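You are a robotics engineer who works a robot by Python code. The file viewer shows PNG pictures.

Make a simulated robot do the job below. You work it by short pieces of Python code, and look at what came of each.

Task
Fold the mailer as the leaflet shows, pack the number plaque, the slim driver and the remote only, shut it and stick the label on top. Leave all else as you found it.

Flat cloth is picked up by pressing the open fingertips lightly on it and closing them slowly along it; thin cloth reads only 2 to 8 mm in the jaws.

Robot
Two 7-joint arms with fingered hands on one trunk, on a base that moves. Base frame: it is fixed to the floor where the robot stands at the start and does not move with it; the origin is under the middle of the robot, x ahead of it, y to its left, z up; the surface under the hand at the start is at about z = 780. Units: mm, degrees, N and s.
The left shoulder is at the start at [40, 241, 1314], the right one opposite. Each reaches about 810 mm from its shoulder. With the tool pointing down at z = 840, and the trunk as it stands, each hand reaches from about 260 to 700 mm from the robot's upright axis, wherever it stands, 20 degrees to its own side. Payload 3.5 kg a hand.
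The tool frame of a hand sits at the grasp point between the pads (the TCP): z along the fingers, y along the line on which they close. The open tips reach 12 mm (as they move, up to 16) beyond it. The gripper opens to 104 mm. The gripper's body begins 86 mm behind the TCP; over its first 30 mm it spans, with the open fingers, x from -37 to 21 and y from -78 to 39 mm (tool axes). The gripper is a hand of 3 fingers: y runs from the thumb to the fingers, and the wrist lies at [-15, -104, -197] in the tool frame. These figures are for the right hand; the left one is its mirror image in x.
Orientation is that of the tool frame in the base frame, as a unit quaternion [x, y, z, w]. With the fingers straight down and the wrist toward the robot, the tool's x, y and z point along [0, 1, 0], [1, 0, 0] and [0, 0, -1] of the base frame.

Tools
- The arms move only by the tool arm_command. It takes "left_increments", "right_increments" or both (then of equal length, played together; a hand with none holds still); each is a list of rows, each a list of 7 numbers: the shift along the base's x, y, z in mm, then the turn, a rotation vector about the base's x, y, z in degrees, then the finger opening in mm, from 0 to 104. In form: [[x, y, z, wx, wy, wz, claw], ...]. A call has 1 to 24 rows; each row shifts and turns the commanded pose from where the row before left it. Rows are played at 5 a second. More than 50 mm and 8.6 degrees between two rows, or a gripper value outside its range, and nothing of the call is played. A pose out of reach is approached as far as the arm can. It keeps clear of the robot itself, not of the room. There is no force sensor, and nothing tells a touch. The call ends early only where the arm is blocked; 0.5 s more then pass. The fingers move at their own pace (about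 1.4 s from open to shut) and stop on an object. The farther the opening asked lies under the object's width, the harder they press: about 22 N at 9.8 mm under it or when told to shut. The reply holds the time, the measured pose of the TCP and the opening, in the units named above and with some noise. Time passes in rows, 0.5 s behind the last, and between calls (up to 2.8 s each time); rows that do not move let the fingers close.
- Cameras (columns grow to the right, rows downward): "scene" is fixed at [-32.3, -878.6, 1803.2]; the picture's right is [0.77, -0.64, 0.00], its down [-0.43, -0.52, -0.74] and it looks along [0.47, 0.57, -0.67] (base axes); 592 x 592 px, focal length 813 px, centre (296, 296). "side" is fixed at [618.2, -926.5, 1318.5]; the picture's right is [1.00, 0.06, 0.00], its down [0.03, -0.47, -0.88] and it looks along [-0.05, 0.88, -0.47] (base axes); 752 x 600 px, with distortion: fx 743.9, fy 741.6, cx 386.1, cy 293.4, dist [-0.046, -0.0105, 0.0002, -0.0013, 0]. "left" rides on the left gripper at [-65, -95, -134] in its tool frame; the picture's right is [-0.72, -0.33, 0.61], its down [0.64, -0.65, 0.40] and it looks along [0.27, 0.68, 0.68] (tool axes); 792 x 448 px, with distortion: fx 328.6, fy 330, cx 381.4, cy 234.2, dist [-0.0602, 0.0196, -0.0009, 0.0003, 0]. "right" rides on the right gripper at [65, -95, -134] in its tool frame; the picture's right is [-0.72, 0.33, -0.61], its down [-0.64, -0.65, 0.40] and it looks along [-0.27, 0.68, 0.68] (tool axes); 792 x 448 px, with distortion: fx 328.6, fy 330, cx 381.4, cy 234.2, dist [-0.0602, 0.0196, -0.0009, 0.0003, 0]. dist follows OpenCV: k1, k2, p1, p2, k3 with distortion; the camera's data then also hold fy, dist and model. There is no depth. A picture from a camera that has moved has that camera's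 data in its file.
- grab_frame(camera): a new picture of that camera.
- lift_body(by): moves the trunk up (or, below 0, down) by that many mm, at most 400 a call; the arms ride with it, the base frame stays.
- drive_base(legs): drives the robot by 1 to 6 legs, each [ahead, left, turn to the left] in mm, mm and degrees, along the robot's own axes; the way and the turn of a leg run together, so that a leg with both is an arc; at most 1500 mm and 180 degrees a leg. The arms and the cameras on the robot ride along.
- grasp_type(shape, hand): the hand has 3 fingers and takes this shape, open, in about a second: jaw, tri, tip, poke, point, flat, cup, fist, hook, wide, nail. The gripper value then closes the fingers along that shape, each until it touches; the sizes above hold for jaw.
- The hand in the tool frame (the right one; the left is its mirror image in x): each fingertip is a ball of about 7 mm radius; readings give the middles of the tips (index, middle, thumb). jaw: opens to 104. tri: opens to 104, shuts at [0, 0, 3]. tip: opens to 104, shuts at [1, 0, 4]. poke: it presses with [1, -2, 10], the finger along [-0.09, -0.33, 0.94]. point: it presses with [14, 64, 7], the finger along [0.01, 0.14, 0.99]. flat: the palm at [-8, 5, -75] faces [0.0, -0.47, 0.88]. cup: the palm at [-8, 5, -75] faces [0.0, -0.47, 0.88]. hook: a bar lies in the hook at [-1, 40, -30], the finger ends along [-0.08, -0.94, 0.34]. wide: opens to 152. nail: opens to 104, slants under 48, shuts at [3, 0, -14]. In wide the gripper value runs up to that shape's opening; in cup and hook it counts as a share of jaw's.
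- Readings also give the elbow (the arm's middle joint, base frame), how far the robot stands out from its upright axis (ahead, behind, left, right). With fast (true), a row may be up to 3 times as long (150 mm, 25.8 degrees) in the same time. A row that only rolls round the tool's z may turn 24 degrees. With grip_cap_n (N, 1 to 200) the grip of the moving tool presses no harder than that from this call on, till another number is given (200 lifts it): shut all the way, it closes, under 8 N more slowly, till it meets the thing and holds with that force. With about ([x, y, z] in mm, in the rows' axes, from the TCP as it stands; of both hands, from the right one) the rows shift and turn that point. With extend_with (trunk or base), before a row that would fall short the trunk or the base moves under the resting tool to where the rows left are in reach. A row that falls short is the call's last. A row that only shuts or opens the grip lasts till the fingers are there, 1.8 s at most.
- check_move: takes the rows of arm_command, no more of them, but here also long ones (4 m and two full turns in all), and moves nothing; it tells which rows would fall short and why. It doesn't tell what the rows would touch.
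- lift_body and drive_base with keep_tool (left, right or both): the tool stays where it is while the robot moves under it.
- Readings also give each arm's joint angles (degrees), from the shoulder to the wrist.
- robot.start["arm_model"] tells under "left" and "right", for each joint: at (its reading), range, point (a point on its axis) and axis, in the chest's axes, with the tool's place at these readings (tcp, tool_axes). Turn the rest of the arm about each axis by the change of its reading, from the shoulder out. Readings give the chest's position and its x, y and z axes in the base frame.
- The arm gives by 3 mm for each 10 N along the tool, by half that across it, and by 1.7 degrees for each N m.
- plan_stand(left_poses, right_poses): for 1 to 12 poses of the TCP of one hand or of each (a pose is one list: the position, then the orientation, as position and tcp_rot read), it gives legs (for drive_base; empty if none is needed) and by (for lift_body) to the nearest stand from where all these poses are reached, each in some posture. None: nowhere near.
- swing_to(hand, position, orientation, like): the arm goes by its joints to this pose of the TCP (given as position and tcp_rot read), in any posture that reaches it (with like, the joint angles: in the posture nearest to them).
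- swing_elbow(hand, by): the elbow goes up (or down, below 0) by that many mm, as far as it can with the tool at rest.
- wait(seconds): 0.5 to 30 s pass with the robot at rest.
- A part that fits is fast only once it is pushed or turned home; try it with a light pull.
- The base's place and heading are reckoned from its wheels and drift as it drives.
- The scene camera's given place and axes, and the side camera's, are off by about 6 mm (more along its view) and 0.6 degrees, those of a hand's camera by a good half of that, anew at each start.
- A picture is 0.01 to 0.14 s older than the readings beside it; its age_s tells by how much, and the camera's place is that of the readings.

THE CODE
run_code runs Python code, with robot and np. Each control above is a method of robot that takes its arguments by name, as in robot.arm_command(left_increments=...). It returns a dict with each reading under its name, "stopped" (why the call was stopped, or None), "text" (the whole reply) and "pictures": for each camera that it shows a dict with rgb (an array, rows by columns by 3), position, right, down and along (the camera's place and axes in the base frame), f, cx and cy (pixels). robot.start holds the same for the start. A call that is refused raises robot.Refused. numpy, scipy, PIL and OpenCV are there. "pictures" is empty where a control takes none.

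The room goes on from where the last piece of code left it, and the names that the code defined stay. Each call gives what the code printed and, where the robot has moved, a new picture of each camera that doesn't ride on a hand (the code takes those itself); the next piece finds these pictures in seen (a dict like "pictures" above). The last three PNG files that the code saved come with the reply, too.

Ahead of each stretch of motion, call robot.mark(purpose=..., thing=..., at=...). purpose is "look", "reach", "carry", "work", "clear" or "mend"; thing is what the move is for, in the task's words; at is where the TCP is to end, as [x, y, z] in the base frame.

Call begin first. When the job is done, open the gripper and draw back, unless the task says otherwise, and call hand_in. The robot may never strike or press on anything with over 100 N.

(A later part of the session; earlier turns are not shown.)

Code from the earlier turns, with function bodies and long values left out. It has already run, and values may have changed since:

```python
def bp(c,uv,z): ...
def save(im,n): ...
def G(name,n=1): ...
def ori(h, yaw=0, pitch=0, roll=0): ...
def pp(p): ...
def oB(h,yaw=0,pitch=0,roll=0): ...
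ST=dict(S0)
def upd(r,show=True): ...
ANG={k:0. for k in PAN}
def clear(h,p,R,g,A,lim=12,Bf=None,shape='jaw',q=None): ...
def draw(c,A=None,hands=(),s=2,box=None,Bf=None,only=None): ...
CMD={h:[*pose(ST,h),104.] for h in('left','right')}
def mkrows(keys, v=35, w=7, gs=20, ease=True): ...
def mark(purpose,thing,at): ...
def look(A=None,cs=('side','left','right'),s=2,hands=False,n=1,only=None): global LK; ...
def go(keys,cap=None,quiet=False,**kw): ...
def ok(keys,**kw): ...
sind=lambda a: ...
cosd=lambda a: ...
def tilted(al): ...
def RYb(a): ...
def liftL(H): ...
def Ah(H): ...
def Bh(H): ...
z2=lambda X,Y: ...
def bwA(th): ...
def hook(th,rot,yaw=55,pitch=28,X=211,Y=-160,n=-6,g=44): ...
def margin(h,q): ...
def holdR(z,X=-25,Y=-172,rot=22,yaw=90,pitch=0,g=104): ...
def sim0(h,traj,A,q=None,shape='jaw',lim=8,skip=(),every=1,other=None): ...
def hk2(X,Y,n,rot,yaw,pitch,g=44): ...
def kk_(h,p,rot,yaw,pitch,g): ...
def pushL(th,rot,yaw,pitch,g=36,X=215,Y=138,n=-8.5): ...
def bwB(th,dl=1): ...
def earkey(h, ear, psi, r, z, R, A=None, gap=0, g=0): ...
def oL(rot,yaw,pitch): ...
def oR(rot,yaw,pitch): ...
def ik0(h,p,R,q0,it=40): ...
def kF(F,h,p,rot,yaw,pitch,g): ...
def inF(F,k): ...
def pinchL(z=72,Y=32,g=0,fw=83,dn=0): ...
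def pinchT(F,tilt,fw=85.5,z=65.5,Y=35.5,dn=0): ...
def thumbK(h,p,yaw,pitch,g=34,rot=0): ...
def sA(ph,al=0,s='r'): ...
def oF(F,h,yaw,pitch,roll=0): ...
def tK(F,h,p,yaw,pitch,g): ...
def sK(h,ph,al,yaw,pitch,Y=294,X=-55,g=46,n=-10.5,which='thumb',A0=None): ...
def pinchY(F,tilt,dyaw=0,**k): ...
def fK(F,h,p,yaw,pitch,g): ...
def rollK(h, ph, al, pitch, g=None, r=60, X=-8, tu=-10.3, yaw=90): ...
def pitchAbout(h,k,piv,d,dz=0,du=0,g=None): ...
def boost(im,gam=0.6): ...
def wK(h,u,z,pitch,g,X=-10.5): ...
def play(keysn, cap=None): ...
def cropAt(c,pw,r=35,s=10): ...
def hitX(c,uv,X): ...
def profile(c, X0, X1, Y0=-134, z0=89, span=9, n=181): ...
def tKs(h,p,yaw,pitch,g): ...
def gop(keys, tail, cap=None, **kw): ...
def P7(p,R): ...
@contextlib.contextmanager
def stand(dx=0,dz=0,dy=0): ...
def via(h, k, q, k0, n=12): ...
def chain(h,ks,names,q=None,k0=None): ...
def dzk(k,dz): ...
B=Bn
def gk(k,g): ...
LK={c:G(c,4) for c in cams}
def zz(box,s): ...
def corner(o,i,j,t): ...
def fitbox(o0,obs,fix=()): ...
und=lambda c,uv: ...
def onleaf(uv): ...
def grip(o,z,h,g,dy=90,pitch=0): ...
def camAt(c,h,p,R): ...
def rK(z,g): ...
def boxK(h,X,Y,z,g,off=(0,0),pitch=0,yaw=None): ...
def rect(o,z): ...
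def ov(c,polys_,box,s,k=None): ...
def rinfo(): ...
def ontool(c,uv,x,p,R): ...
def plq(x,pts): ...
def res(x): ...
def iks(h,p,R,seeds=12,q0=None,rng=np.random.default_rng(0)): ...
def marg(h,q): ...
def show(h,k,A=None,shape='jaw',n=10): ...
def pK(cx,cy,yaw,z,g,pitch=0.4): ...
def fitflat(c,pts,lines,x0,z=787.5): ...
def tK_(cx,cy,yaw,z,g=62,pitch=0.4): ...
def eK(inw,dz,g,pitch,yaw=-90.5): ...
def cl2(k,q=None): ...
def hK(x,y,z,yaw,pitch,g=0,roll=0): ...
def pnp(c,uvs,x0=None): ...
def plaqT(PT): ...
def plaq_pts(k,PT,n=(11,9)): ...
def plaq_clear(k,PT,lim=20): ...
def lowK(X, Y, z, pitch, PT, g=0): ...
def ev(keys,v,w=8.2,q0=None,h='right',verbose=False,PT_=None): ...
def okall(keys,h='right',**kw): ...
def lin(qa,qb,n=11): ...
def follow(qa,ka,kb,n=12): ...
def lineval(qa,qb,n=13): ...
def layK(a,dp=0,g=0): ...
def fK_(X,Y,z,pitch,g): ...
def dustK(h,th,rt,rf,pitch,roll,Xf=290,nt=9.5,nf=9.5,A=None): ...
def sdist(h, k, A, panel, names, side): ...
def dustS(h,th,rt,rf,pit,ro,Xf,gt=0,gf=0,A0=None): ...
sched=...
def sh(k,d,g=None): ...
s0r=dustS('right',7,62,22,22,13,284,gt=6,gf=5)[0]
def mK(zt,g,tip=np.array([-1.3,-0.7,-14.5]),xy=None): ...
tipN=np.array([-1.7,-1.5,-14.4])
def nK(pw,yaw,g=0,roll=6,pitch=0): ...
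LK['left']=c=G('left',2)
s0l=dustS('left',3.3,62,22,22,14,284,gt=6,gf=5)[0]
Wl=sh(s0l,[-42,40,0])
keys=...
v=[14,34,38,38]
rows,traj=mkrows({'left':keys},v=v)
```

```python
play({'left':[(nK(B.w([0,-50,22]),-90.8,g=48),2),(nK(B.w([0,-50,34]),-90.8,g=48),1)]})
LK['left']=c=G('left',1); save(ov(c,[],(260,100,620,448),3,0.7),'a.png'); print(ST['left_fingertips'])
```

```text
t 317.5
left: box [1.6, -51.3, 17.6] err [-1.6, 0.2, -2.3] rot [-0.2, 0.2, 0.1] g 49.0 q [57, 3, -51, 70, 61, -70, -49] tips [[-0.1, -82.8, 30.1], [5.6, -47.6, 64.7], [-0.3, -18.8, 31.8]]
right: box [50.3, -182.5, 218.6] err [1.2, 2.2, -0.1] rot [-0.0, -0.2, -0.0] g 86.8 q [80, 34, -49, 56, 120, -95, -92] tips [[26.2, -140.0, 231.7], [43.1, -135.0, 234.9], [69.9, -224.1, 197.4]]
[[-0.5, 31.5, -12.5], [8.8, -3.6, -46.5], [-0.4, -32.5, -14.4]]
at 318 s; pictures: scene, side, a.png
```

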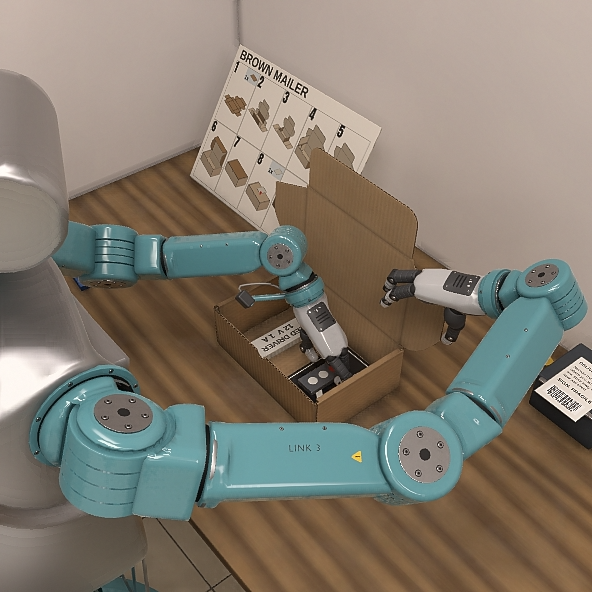

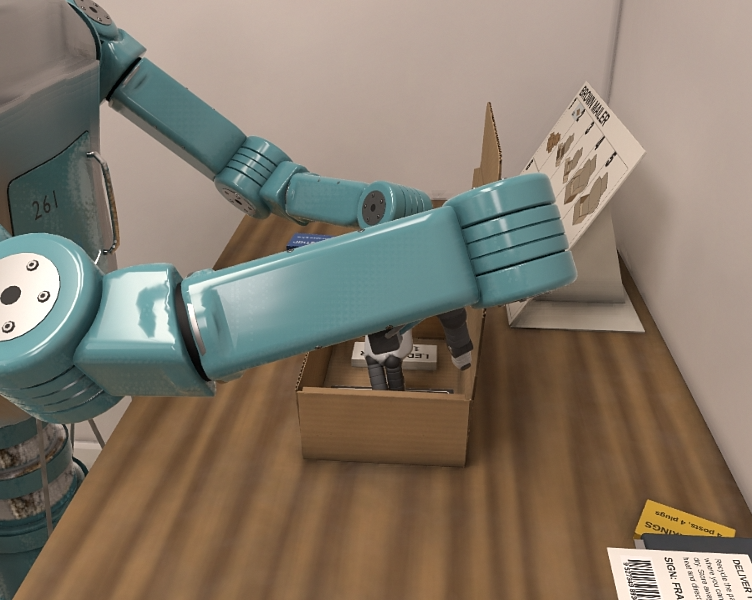

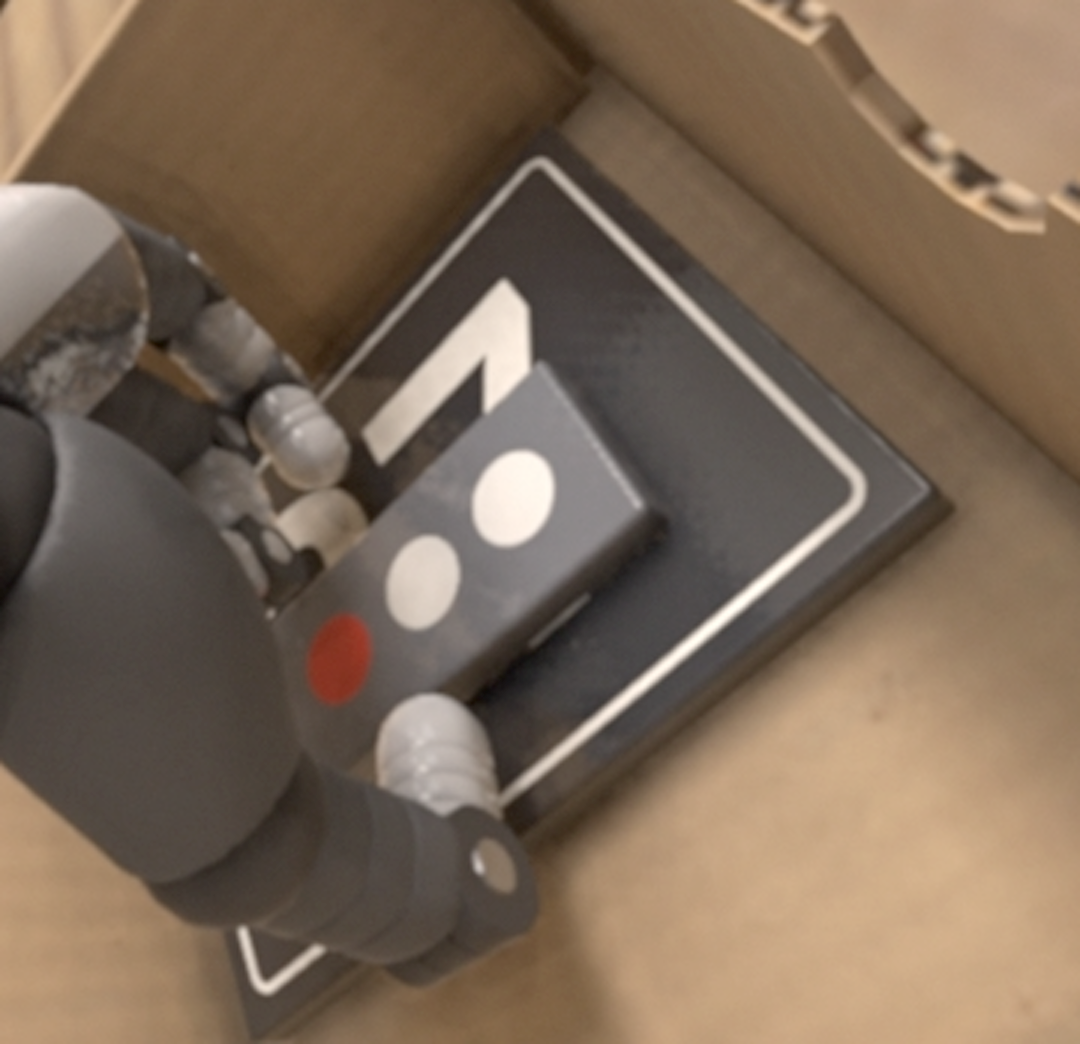

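```python
fd=zz((260,100,620,448),3)
for z in(790.5,792.5): print(z,pp(B.l(bp(c,np.array([fd(548,130),fd(936,487),fd(243,1005)]),z))))
print('plaque foot',pp(B.l(bp(c,np.array([fd(955,510),fd(252,1040)]),783))))
print('inner wall foot, front end',pp(B.l(bp(c,np.array([fd(588,95),fd(560,127)]),783))),'front wall foot',pp(B.l(bp(c,np.array([fd(605,70),fd(1075,480)]),783))))
print('remote',pp(B.l(bp(c,np.array([fd(540,363),fd(643,508)]),799))))
```

```text
790.5 [[-68.3, -124.2, 10.5], [-72.7, -14.9, 10.5], [78.7, -16.3, 10.5]]
792.5 [[-68.4, -121.8, 12.5], [-72.7, -14.1, 12.5], [76.5, -15.5, 12.5]]
plaque foot [[-72.3, -13.8, 3.0], [86.7, -12.9, 3.0]]
inner wall foot, front end [[-79.1, -131.3, 3.0], [-70.3, -130.8, 3.0]] front wall foot [[-85.2, -132.8, 3.0], [-85.5, -7.4, 3.0]]
remote [[-40.3, -72.2, 19.0], [-40.5, -36.7, 19.0]]
at 318 s; pictures: none, as the robot has not moved
```

```python
def jK(X,Y,z,g,roll=4): return (B.w([X,Y,z]),oB('left',-90,0,roll),g)
mark('work','number plaque',B.w([0,-30,21]))
go({'left':[jK(2,-40,52,48)]},v=18,quiet=True)
r=upd(robot.grasp_type(shape='jaw',hand='left')); CMD['left'][2]=104
k1=jK(2,-52,42,58); k2=jK(2,-54,30,56); k3=jK(2,-54,20.5,56); k4=jK(2,-28,20.5,56)
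for k in(k1,k2,k3): print(clear('left',*k,ANG,lim=12))
play({'left':[(k1,3),(k2,2),(k3,2)]}); print(ST['left_fingertips'])
LK['left']=c=G('left',1); save(ov(c,[],(260,100,620,448),3,0.7),'a.png')
```

```text
{}
{'ir:middle': 10.7}
{'base:thumb': 6.7, 'base:index': 6.3, 'base:middle': 7.0, 'ir:middle': 10.7, 'table:thumb': 9.7, 'table:index': 9.3, 'table:middle': 10.0}
t 321.6
left: box [0.1, -54.1, 25.7] err [-1.9, -0.1, 5.2] rot [-0.2, -0.1, 0.0] g 55.6 q [58, 2, -50, 68, 62, -72, -49] tips [[-5.6, -89.8, 21.4], [11.2, -90.7, 23.0], [0.3, -19.2, 22.2]]
right: box [49.9, -182.5, 218.7] err [0.8, 2.2, -0.0] rot [-0.0, -0.2, -0.0] g 86.8 q [80, 34, -49, 56, 120, -95, -92] tips [[25.8, -140.0, 231.8], [42.7, -135.0, 235.0], [69.5, -224.1, 197.5]]
[[-6.1, 35.6, 4.0], [10.8, 36.5, 3.6], [-0.1, -35.0, 3.4]]
at 322 s; pictures: scene, side, a.png
```

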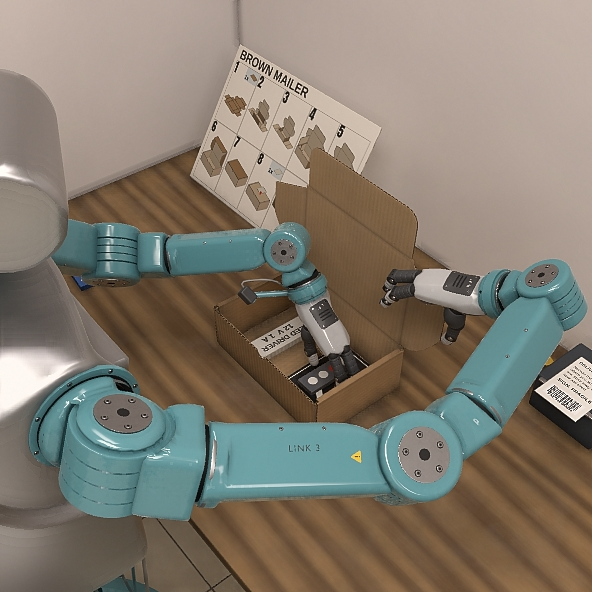

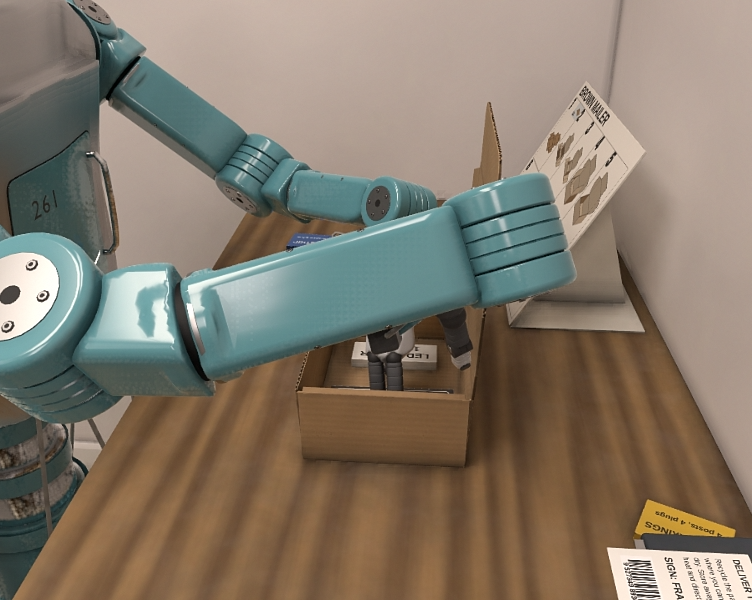

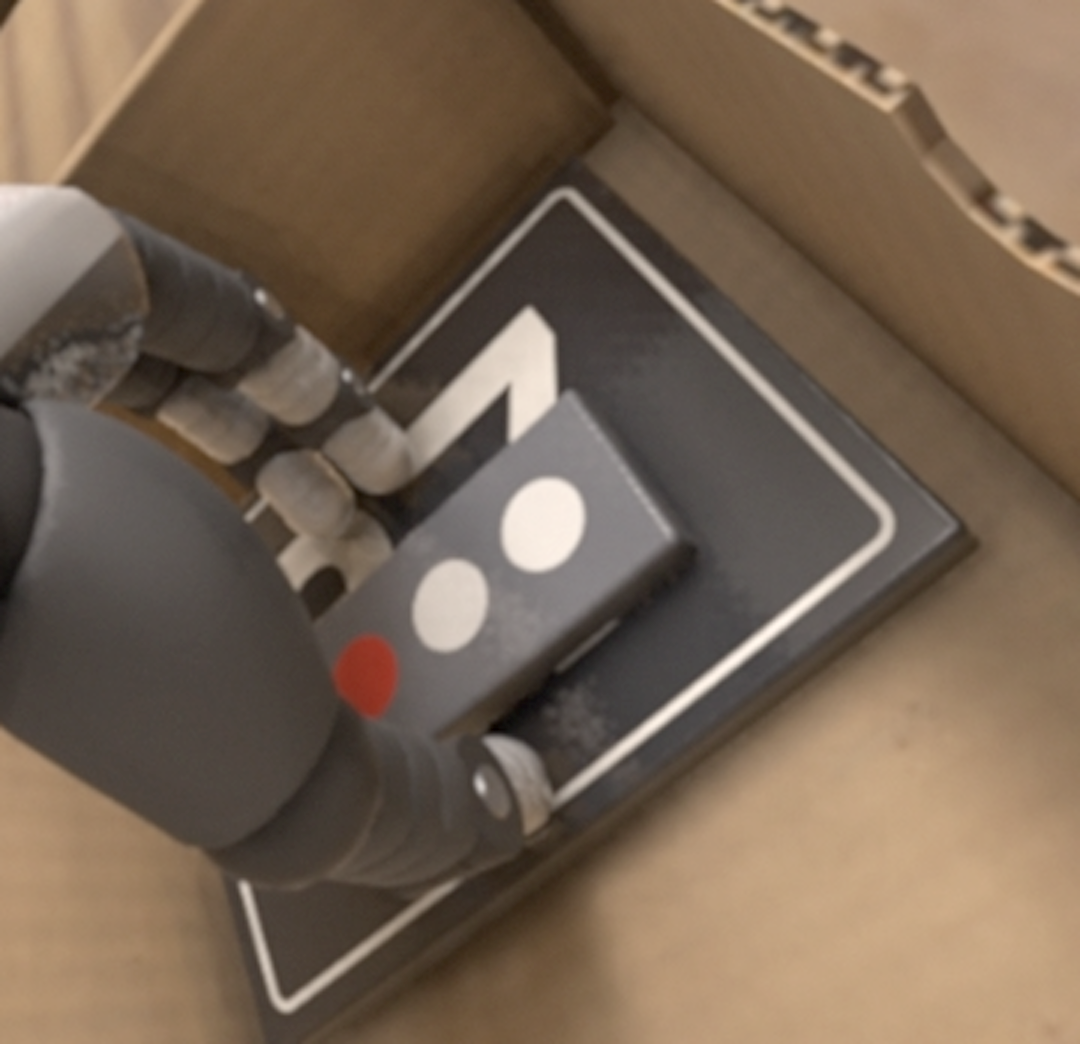

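```python
play({'left':[(k4,4)]})
LK['left']=c=G('left',1); save(draw(c,ANG,s=2,only=('base','ir','fw')),'a.png')
```

```text
t 322.9
left: box [-0.1, -30.8, 24.7] err [-2.1, -2.8, 4.2] rot [-1.0, 0.1, 0.1] g 58.6 q [57, 6, -49, 71, 64, -73, -50] tips [[-5.9, -69.3, 21.1], [11.0, -67.4, 22.5], [-0.3, 4.3, 21.8]]
right: box [49.8, -182.6, 218.7] err [0.7, 2.1, -0.0] rot [-0.0, -0.2, -0.0] g 86.8 q [80, 34, -49, 56, 120, -95, -92] tips [[25.7, -140.1, 231.8], [42.6, -135.1, 235.0], [69.4, -224.2, 197.5]]
at 323 s; pictures: scene, side, a.png
```

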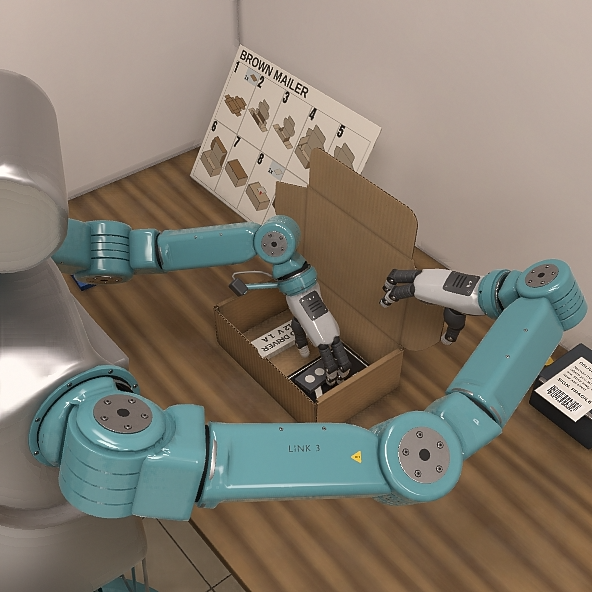

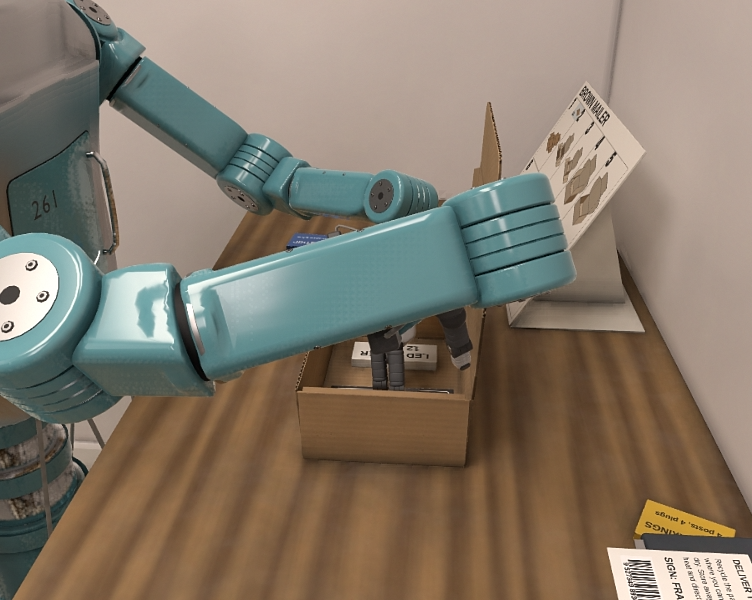

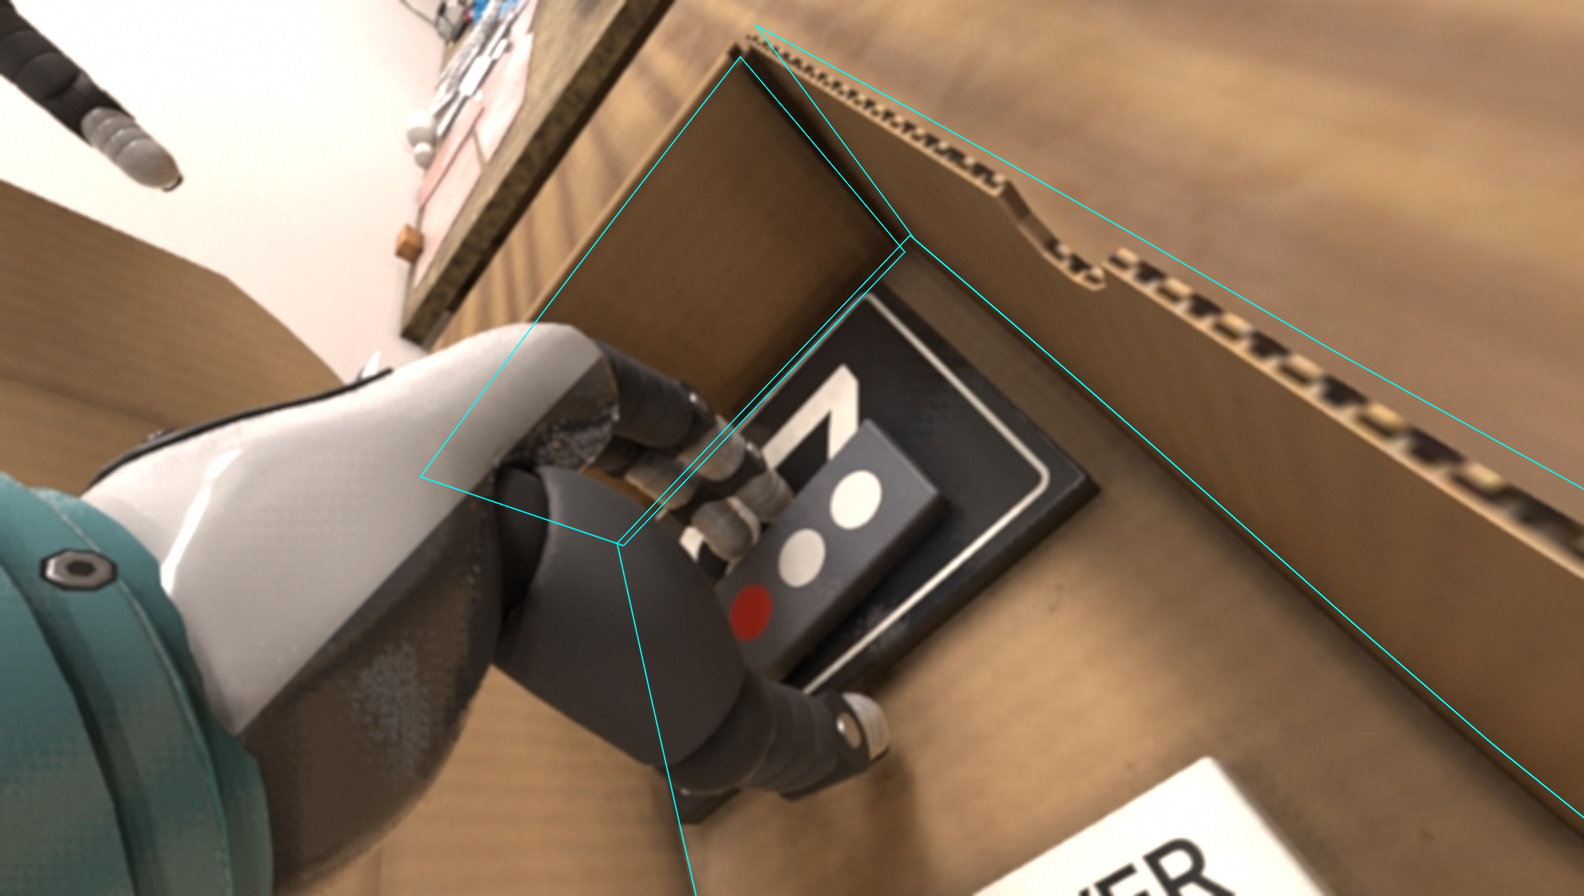

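```python
def jP(X,Y,z,g,pitch=-3): return (B.w([X,Y,z]),oB('left',-90,pitch,2),g)
k0=jK(2,-33,36,62); k1=jP(3,-37,36,104); k2=jP(3,-37,29,104); k3=jP(3,-37,18.5,104); k4=jP(3,-11,18.5,104)
for k in(k1,k3,k4): print(clear('left',*k,ANG,lim=14))
mark('mend','number plaque',k4[0])
play({'left':[(k0,2),(k1,3),(k2,1),(k3,2)]}); print(ST['left_fingertips'])
play({'left':[(k4,4)]}); print(ST['left_fingertips'])
LK['left']=c=G('left',1); save(draw(c,ANG,s=2,only=('base','ir','fw')),'a.png')
```

```text
{}
{'base:thumb': 8.3, 'base:index': 1.9, 'base:middle': 1.5, 'table:thumb': 11.3, 'table:index': 4.9, 'table:middle': 4.5}
{'base:thumb': 8.3, 'base:index': 1.9, 'base:middle': 1.5, 'table:thumb': 11.3, 'table:index': 4.9, 'table:middle': 4.5}
t 325.0
left: box [3.1, -39.4, 24.3] err [0.1, -2.4, 5.8] rot [-1.6, -0.4, -0.1] g 101.4 q [59, 3, -50, 67, 63, -74, -50] tips [[-3.3, -93.7, 19.4], [14.6, -97.1, 21.2], [2.8, 21.2, 23.4]]
right: box [49.3, -183.3, 217.5] err [0.2, 1.4, -1.2] rot [-0.0, -0.2, -0.0] g 86.8 q [80, 34, -49, 56, 120, -95, -92] tips [[25.2, -140.8, 230.6], [42.1, -135.8, 233.8], [68.9, -224.9, 196.3]]
[[-6.6, 54.4, 3.3], [11.3, 57.8, 2.2], [-0.4, -60.6, 2.4]]
t 326.3
left: box [1.8, -14.0, 23.9] err [-1.3, -3.0, 5.4] rot [-1.7, -0.4, -0.2] g 99.3 q [58, 7, -49, 70, 64, -76, -50] tips [[-4.3, -71.4, 19.3], [12.3, -76.0, 19.9], [2.0, 44.9, 23.0]]
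right: box [49.4, -184.9, 218.4] err [0.2, -0.2, -0.3] rot [-0.0, -0.2, -0.0] g 86.8 q [80, 34, -49, 56, 120, -95, -92] tips [[25.2, -142.4, 231.5], [42.1, -137.4, 234.7], [68.9, -226.5, 197.2]]
[[-6.1, 57.5, 3.1], [10.5, 62.0, 3.1], [0.1, -58.9, 2.2]]
at 326 s; pictures: scene, side, a.png
```

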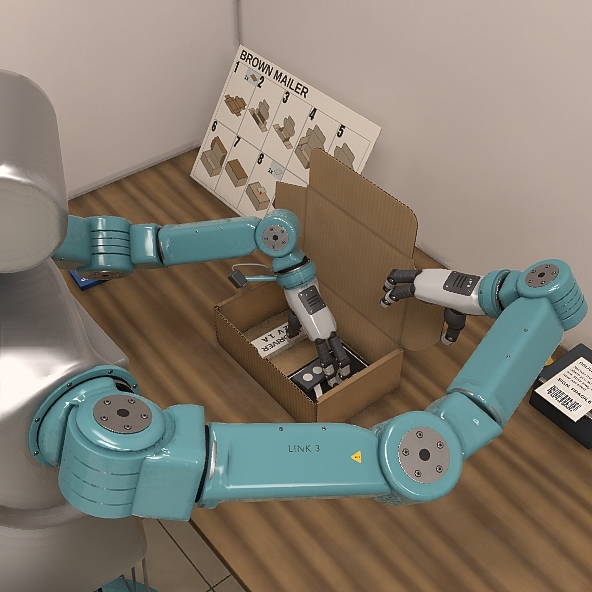

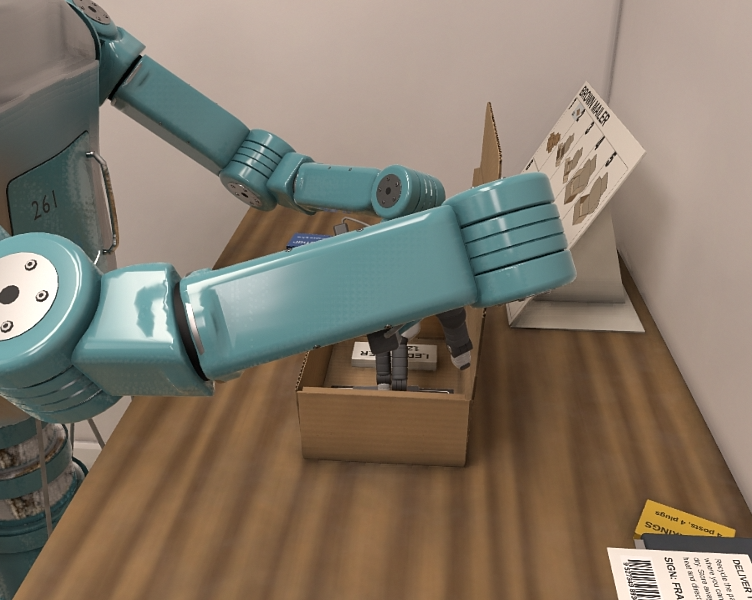

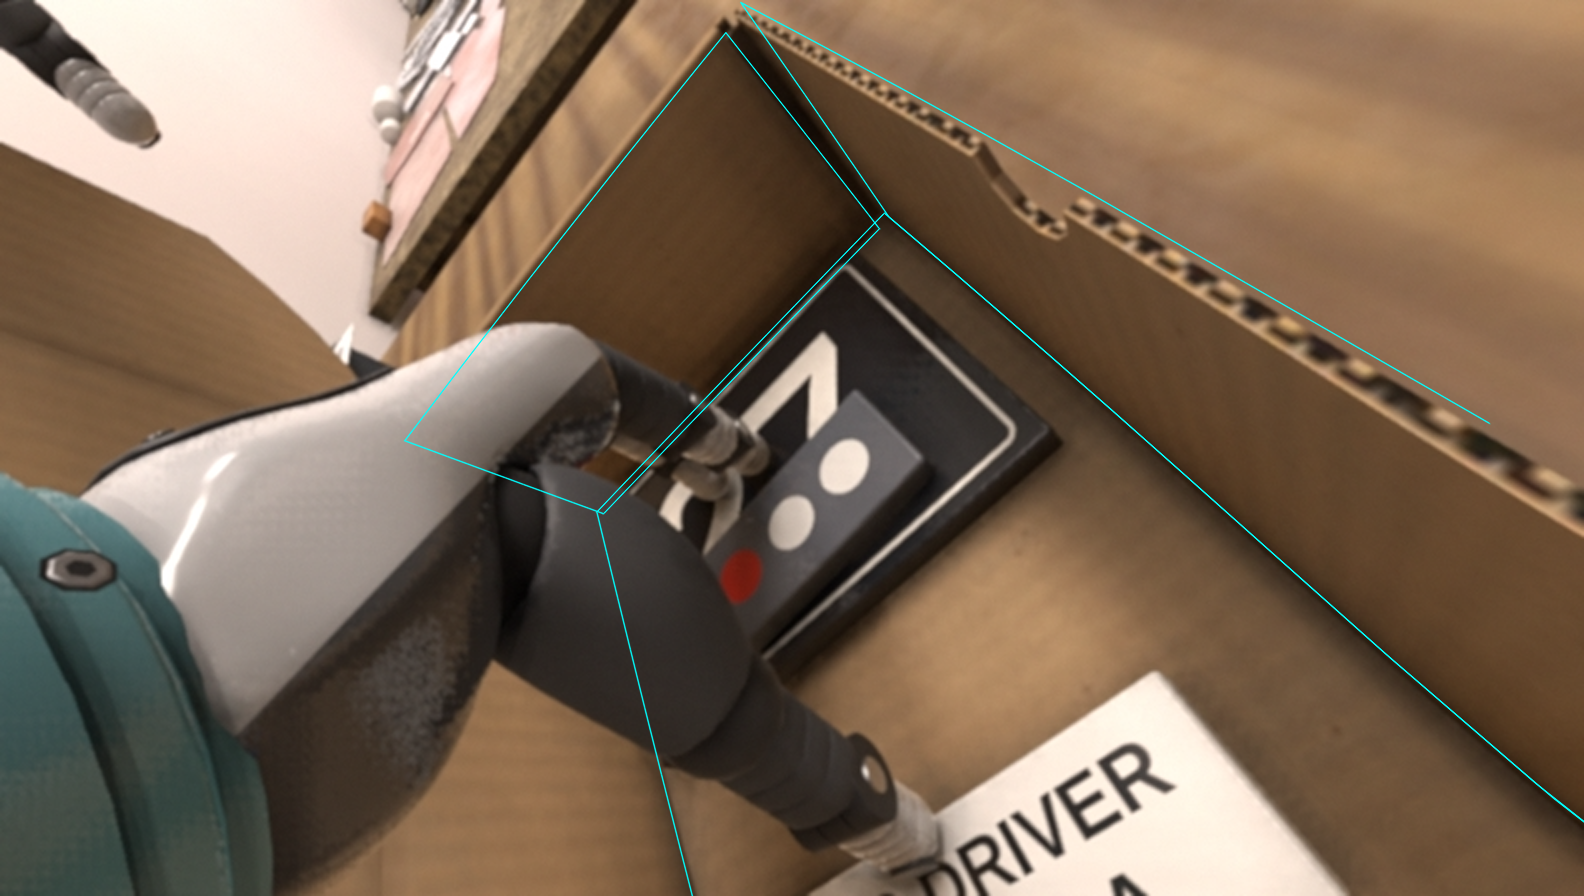

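```python
c=G('left',6); LK['left']=c
save(ov(c,[],(330,80,480,230),8,0.5),'a.png')
print(pp(B.l(bp(c,np.array([z2(1049,428)]),792.5))),pp(B.l(bp(c,np.array([z2(1063,442)]),783))),pp(B.l(c['position'])))
```

```text
[[-72.4, -13.0, 12.5]] [[-72.9, -13.0, 3.0]] [-64.8, 75.7, 160.1]
at 326 s; pictures: a.png
```

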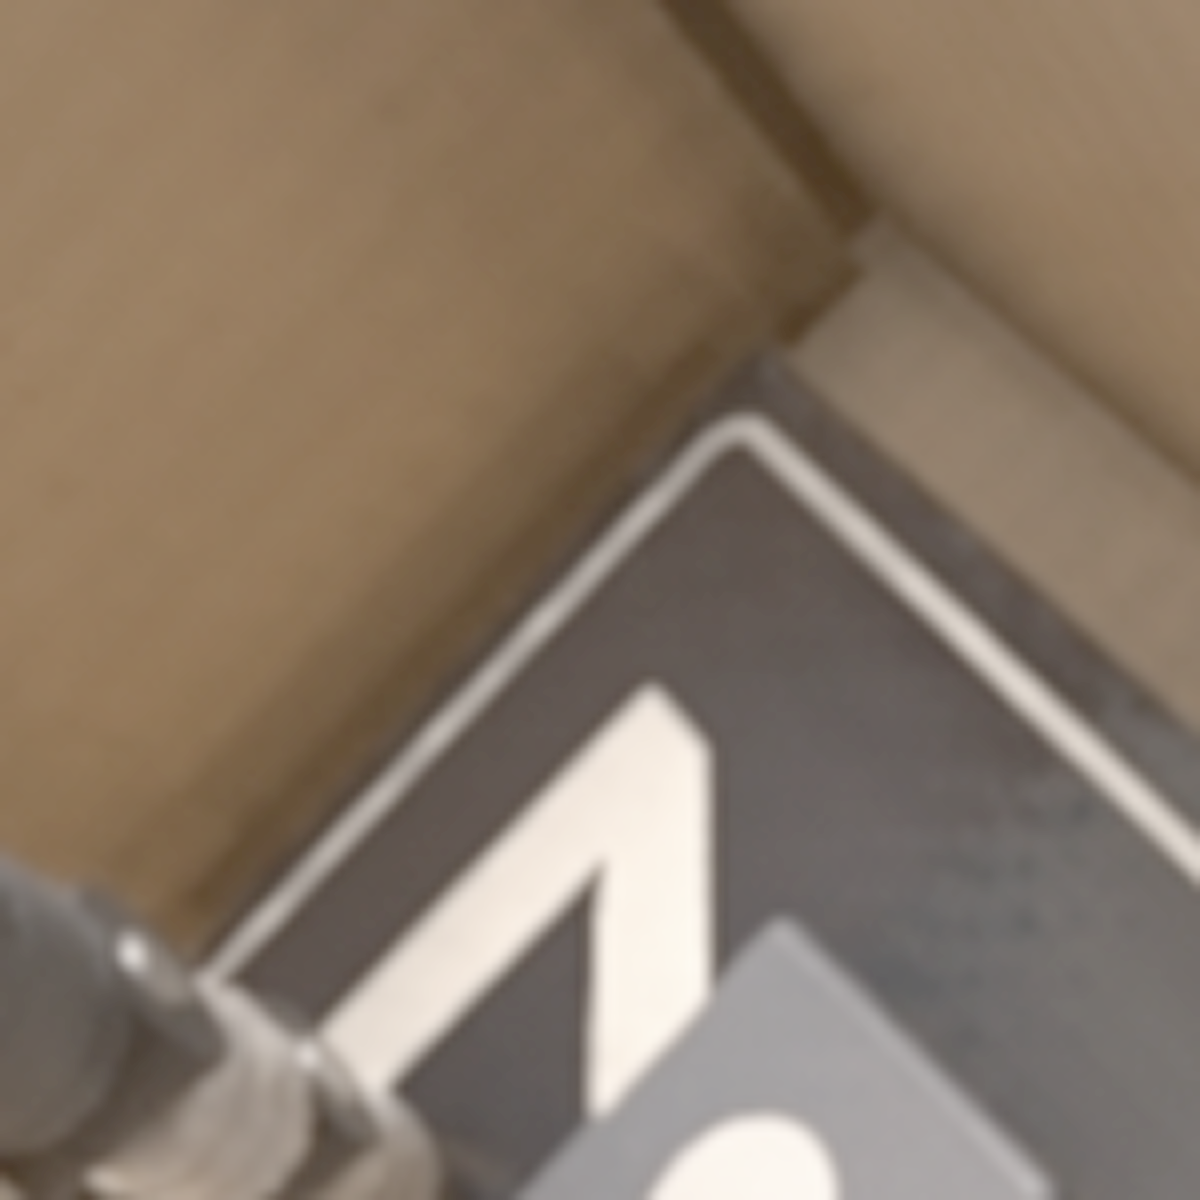

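```python
keys=[jP(2,-15,45,100,-2),(B.w([4,10,130]),oB('left',-93,5,6),92),(B.w([20,100,192]),oB('left',-100,15,11),88),Wl]
v=[16,34,38,38]
rows,traj=mkrows({'left':keys},v=v); q=sim0('left',traj['left'],ANG,lim=14,every=2,other=[tuple(CMD['right'])]*99)
mark('reach','dust flaps',s0l[0]); go({'left':keys},v=v)
look(ANG,('left','right','scene'),n=2,only=('lid','tuck','dl','dr','bw'))
```

```text
1 [2, -14, 25] [59, 6, -49, 69, 64, -76, -49] 0 elb [379, 85, 978] {} {'base:index': 8.8, 'base:middle': 8.4, 'table:index': 11.8, 'table:middle': 11.4} 
3 [2, -12, 67] [61, 8, -47, 75, 66, -80, -47] 0 elb [384, 95, 986] {} {} 
5 [4, 11, 132] [62, 13, -41, 83, 73, -84, -49] 0 elb [387, 124, 996] {} {} 
7 [13, 67, 176] [63, 20, -33, 84, 84, -88, -59] 0 elb [383, 161, 1006] {} {} 
9 [30, 132, 205] [67, 23, -28, 71, 95, -96, -75] 0 elb [389, 182, 1031] {} {} 
11 [52, 184, 219] [78, 22, -28, 45, 99, -108, -96] 0 elb [411, 174, 1080] {} {} 
t 329.1 11 rows
left: box [51.6, 186.5, 217.9] err [-0.1, 2.2, -0.7] rot [-0.2, 0.1, -0.2] g 86.9 q [78, 22, -27, 45, 98, -109, -96] tips [[25.4, 145.8, 230.9], [40.8, 139.4, 235.4], [72.8, 229.2, 195.5]]
right: box [49.9, -184.7, 218.0] err [0.7, -0.0, -0.7] rot [-0.0, -0.2, -0.0] g 86.8 q [80, 34, -49, 56, 120, -95, -92] tips [[25.7, -142.2, 231.1], [42.6, -137.2, 234.3], [69.4, -226.3, 196.8]]
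at 329 s; pictures: scene, side, a.png, b.png, c.png
```

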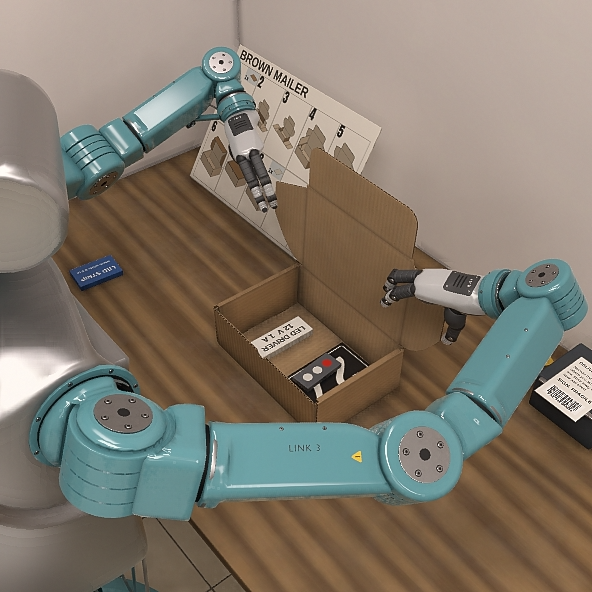

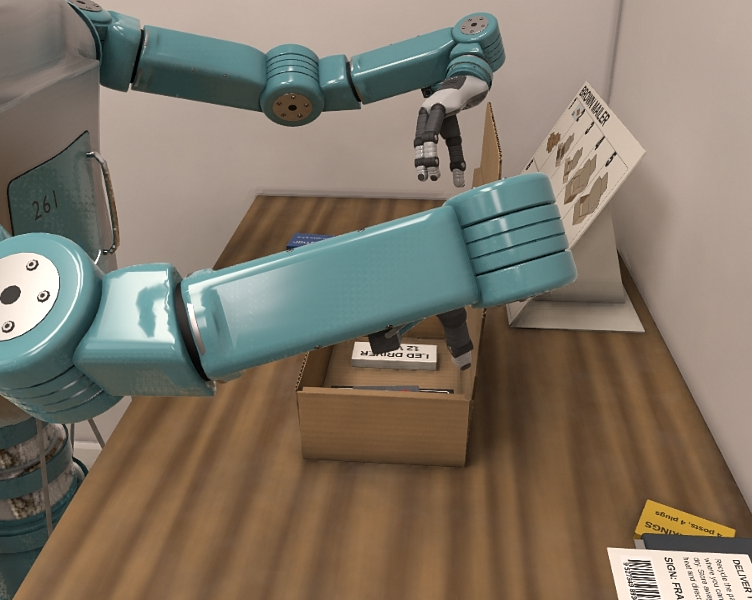

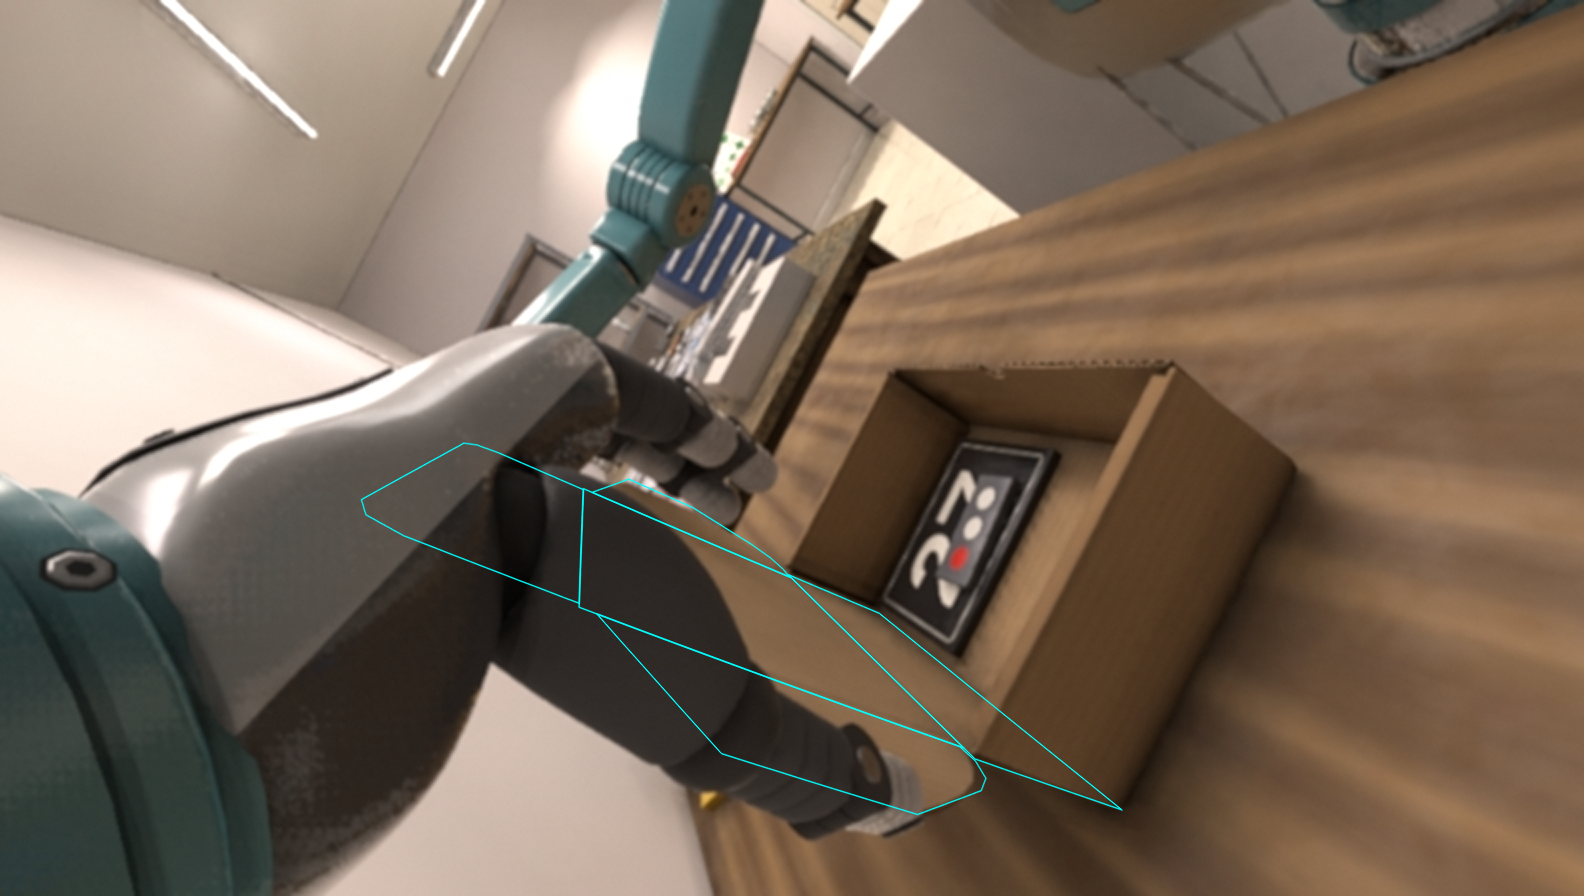

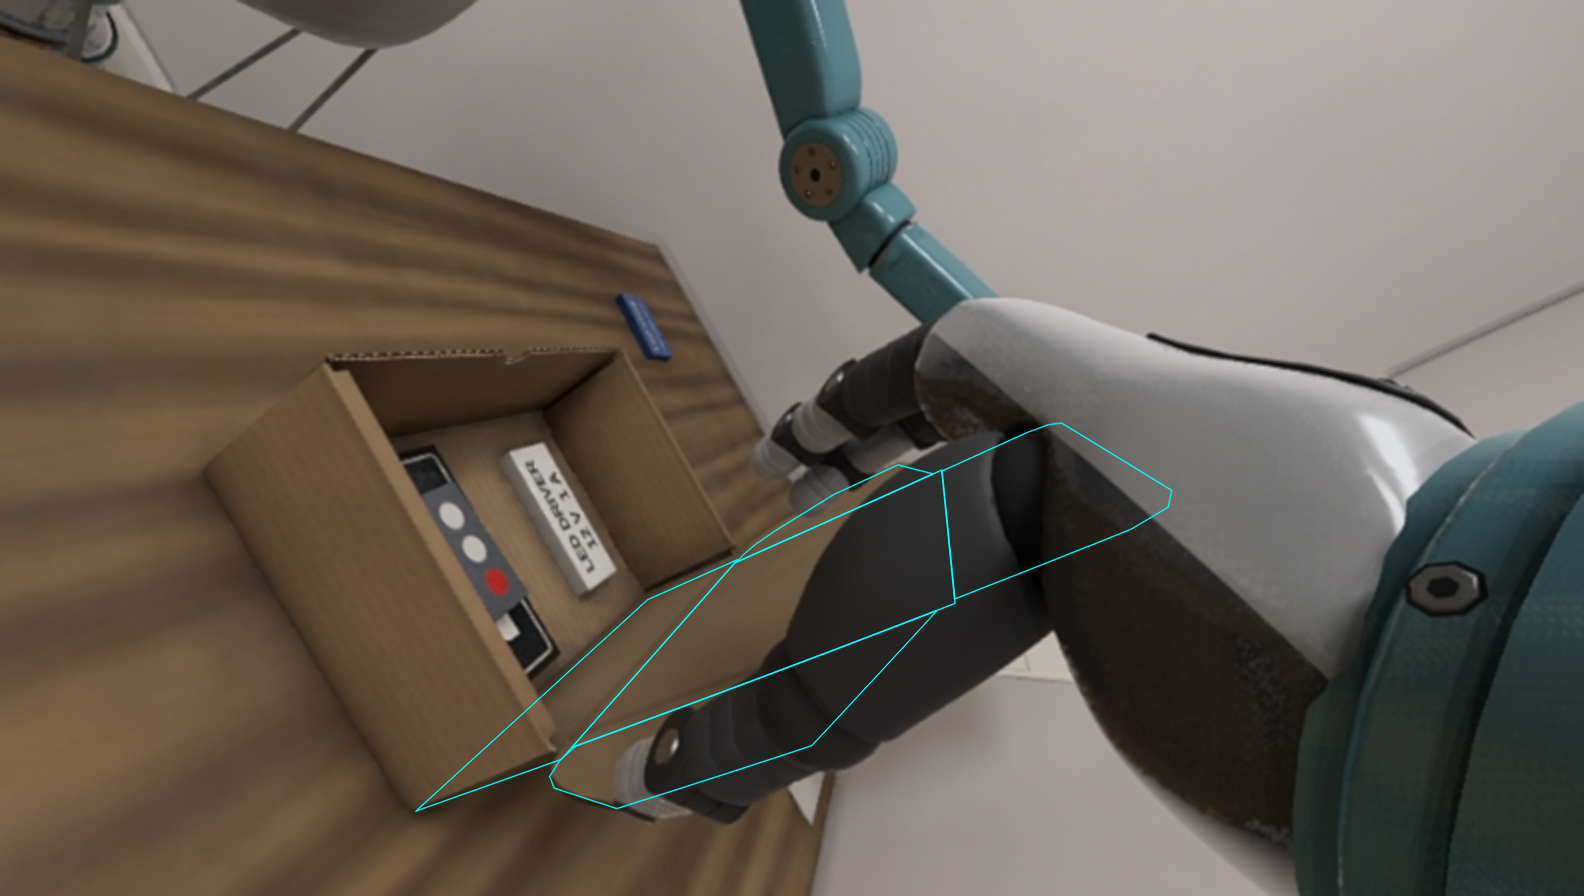

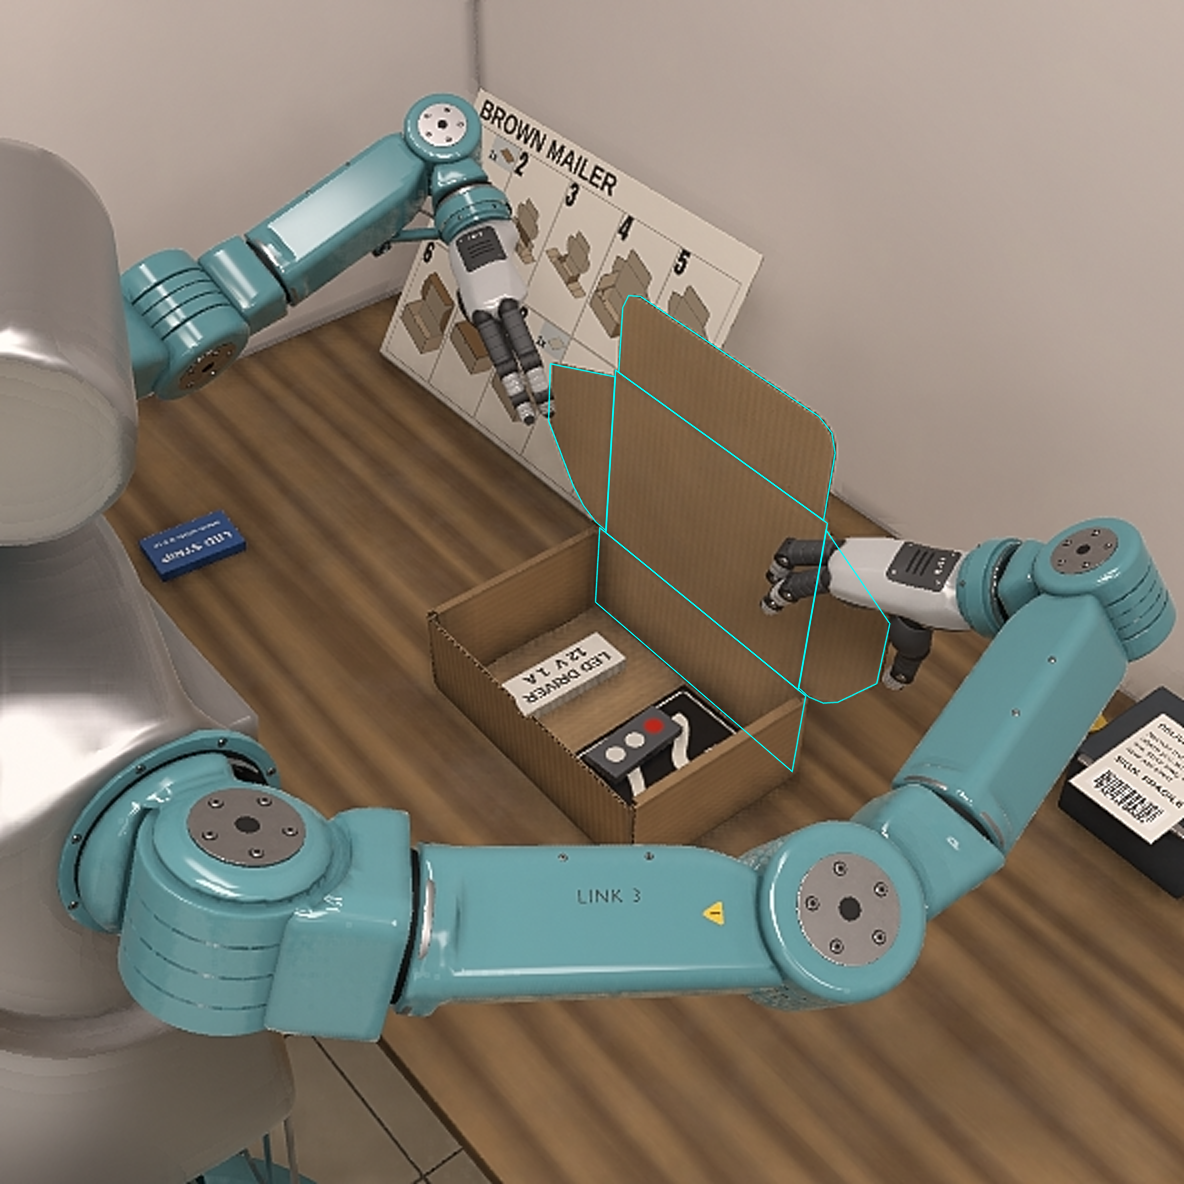

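```python
K={}
for h,s0,s in(('right',s0r,-1),('left',s0l,1)):
    m=(sh(s0,[-6,30*s,0])[0],oB(h,-s*108,22,s*16),88)
    K[h]=[m,s0]+[dustS(h,*x)[0] for x in sched[1:3]]
v=[22,16,12,14]
rows,traj=mkrows(K,v=v,w=7)
for h in K: q=sim0(h,traj[h],ANG,lim=5)
print(ok(K,v=v,w=7))
```

```text
1 [64, -183, 219] [82, 32, -50, 51, 119, -95, -95] 0 elb [401, -548, 1095] {} {} 
2 [82, -177, 219] [84, 28, -50, 43, 118, -96, -99] 0 elb [413, -529, 1105] {} {} 
3 [88, -167, 219] [86, 26, -51, 39, 117, -96, -100] 0 elb [420, -516, 1110] {} {} 
4 [91, -150, 219] [88, 22, -52, 34, 116, -97, -100] 0 elb [428, -496, 1117] {} {} 
5 [91, -144, 219] [88, 21, -52, 34, 116, -97, -99] 0 elb [429, -493, 1118] {} {'lid:middle': 4.8} 
6 [89, -144, 219] [85, 25, -51, 44, 116, -92, -92] 0 elb [420, -514, 1105] {} {'lid:middle': 3.5, 'dr:thumb': -0.2} 
7 [85, -144, 219] [81, 30, -51, 56, 116, -84, -83] 0 elb [405, -539, 1091] {} {'lid:middle': 1.7, 'dr:thumb': -9.5} 
8 [80, -143, 219] [78, 35, -51, 66, 114, -76, -74] 0 elb [391, -560, 1082] {} {'lid:middle': 0.3, 'tuck:middle': 4.5, 'dr:thumb': -7.2} 
9 [76, -142, 220] [76, 38, -51, 73, 113, -70, -67] 0 elb [380, -574, 1076] {} {'lid:middle': -0.4, 'tuck:middle': 3.4, 'dr:thumb': 1.2} 
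10 [73, -140, 221] [74, 41, -51, 80, 110, -64, -59] 0 elb [369, -587, 1073] {} {'lid:middle': -0.7, 'tuck:middle': 2.6} 
11 [68, -136, 222] [73, 44, -52, 86, 107, -58, -50] 0 elb [359, -599, 1072] {} {'lid:middle': -0.4, 'tuck:middle': 2.3} 
12 [66, -134, 223] [72, 46, -53, 90, 104, -54, -44] 0 elb [353, -605, 1072] {} {'lid:middle': -0.0, 'tuck:middle': 2.3} 
1 [66, 183, 219] [80, 20, -27, 40, 97, -107, -99] 0 elb [417, 167, 1088] {} {} 
2 [85, 177, 219] [84, 17, -28, 31, 95, -105, -104] 0 elb [426, 152, 1109] {} {} 
3 [90, 167, 219] [88, 14, -30, 22, 93, -105, -107] 0 elb [433, 135, 1126] {} {} 
4 [93, 149, 219] [93, 9, -31, 11, 92, -105, -112] 4 elb [439, 111, 1151] {} {} 
5 [93, 144, 219] [93, 9, -32, 11, 92, -105, -112] 5 elb [439, 108, 1151] {} {'lid:middle': 4.8} 
6 [90, 144, 219] [86, 13, -30, 28, 94, -103, -100] 0 elb [432, 131, 1114] {} {'lid:middle': 3.4, 'dl:thumb': -1.2} 
7 [86, 144, 219] [77, 18, -27, 48, 94, -97, -85] 0 elb [416, 158, 1074] {} {'lid:middle': 1.6, 'dl:thumb': -11.2} 
8 [80, 143, 219] [72, 22, -26, 61, 93, -91, -74] 0 elb [402, 175, 1050] {} {'lid:middle': 0.3, 'tuck:middle': 4.5, 'dl:thumb': -3.4} 
9 [76, 142, 220] [68, 24, -25, 69, 92, -86, -66] 0 elb [390, 186, 1034] {} {'lid:middle': -0.4, 'tuck:middle': 3.4} 
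10 [72, 140, 221] [64, 26, -24, 76, 89, -82, -58] 0 elb [379, 195, 1022] {} {'lid:middle': -0.6, 'tuck:middle': 2.7} 
11 [68, 136, 222] [61, 27, -24, 83, 86, -78, -50] 0 elb [369, 202, 1011] {} {'lid:middle': -0.3, 'tuck:middle': 2.3} 
12 [66, 134, 223] [60, 28, -24, 87, 84, -75, -45] 0 elb [363, 205, 1006] {} {'lid:middle': -0.0, 'tuck:middle': 2.3} 
12 rows; left hand would fall short: row 4 (row 4: the arm is stretched; short by 8.0 mm and 1.0 degrees; another posture of the arm reaches the last pose; with extend_with the robot looks for a place from which the rows are in reach)
False
at 329 s; pictures: scene, side
```

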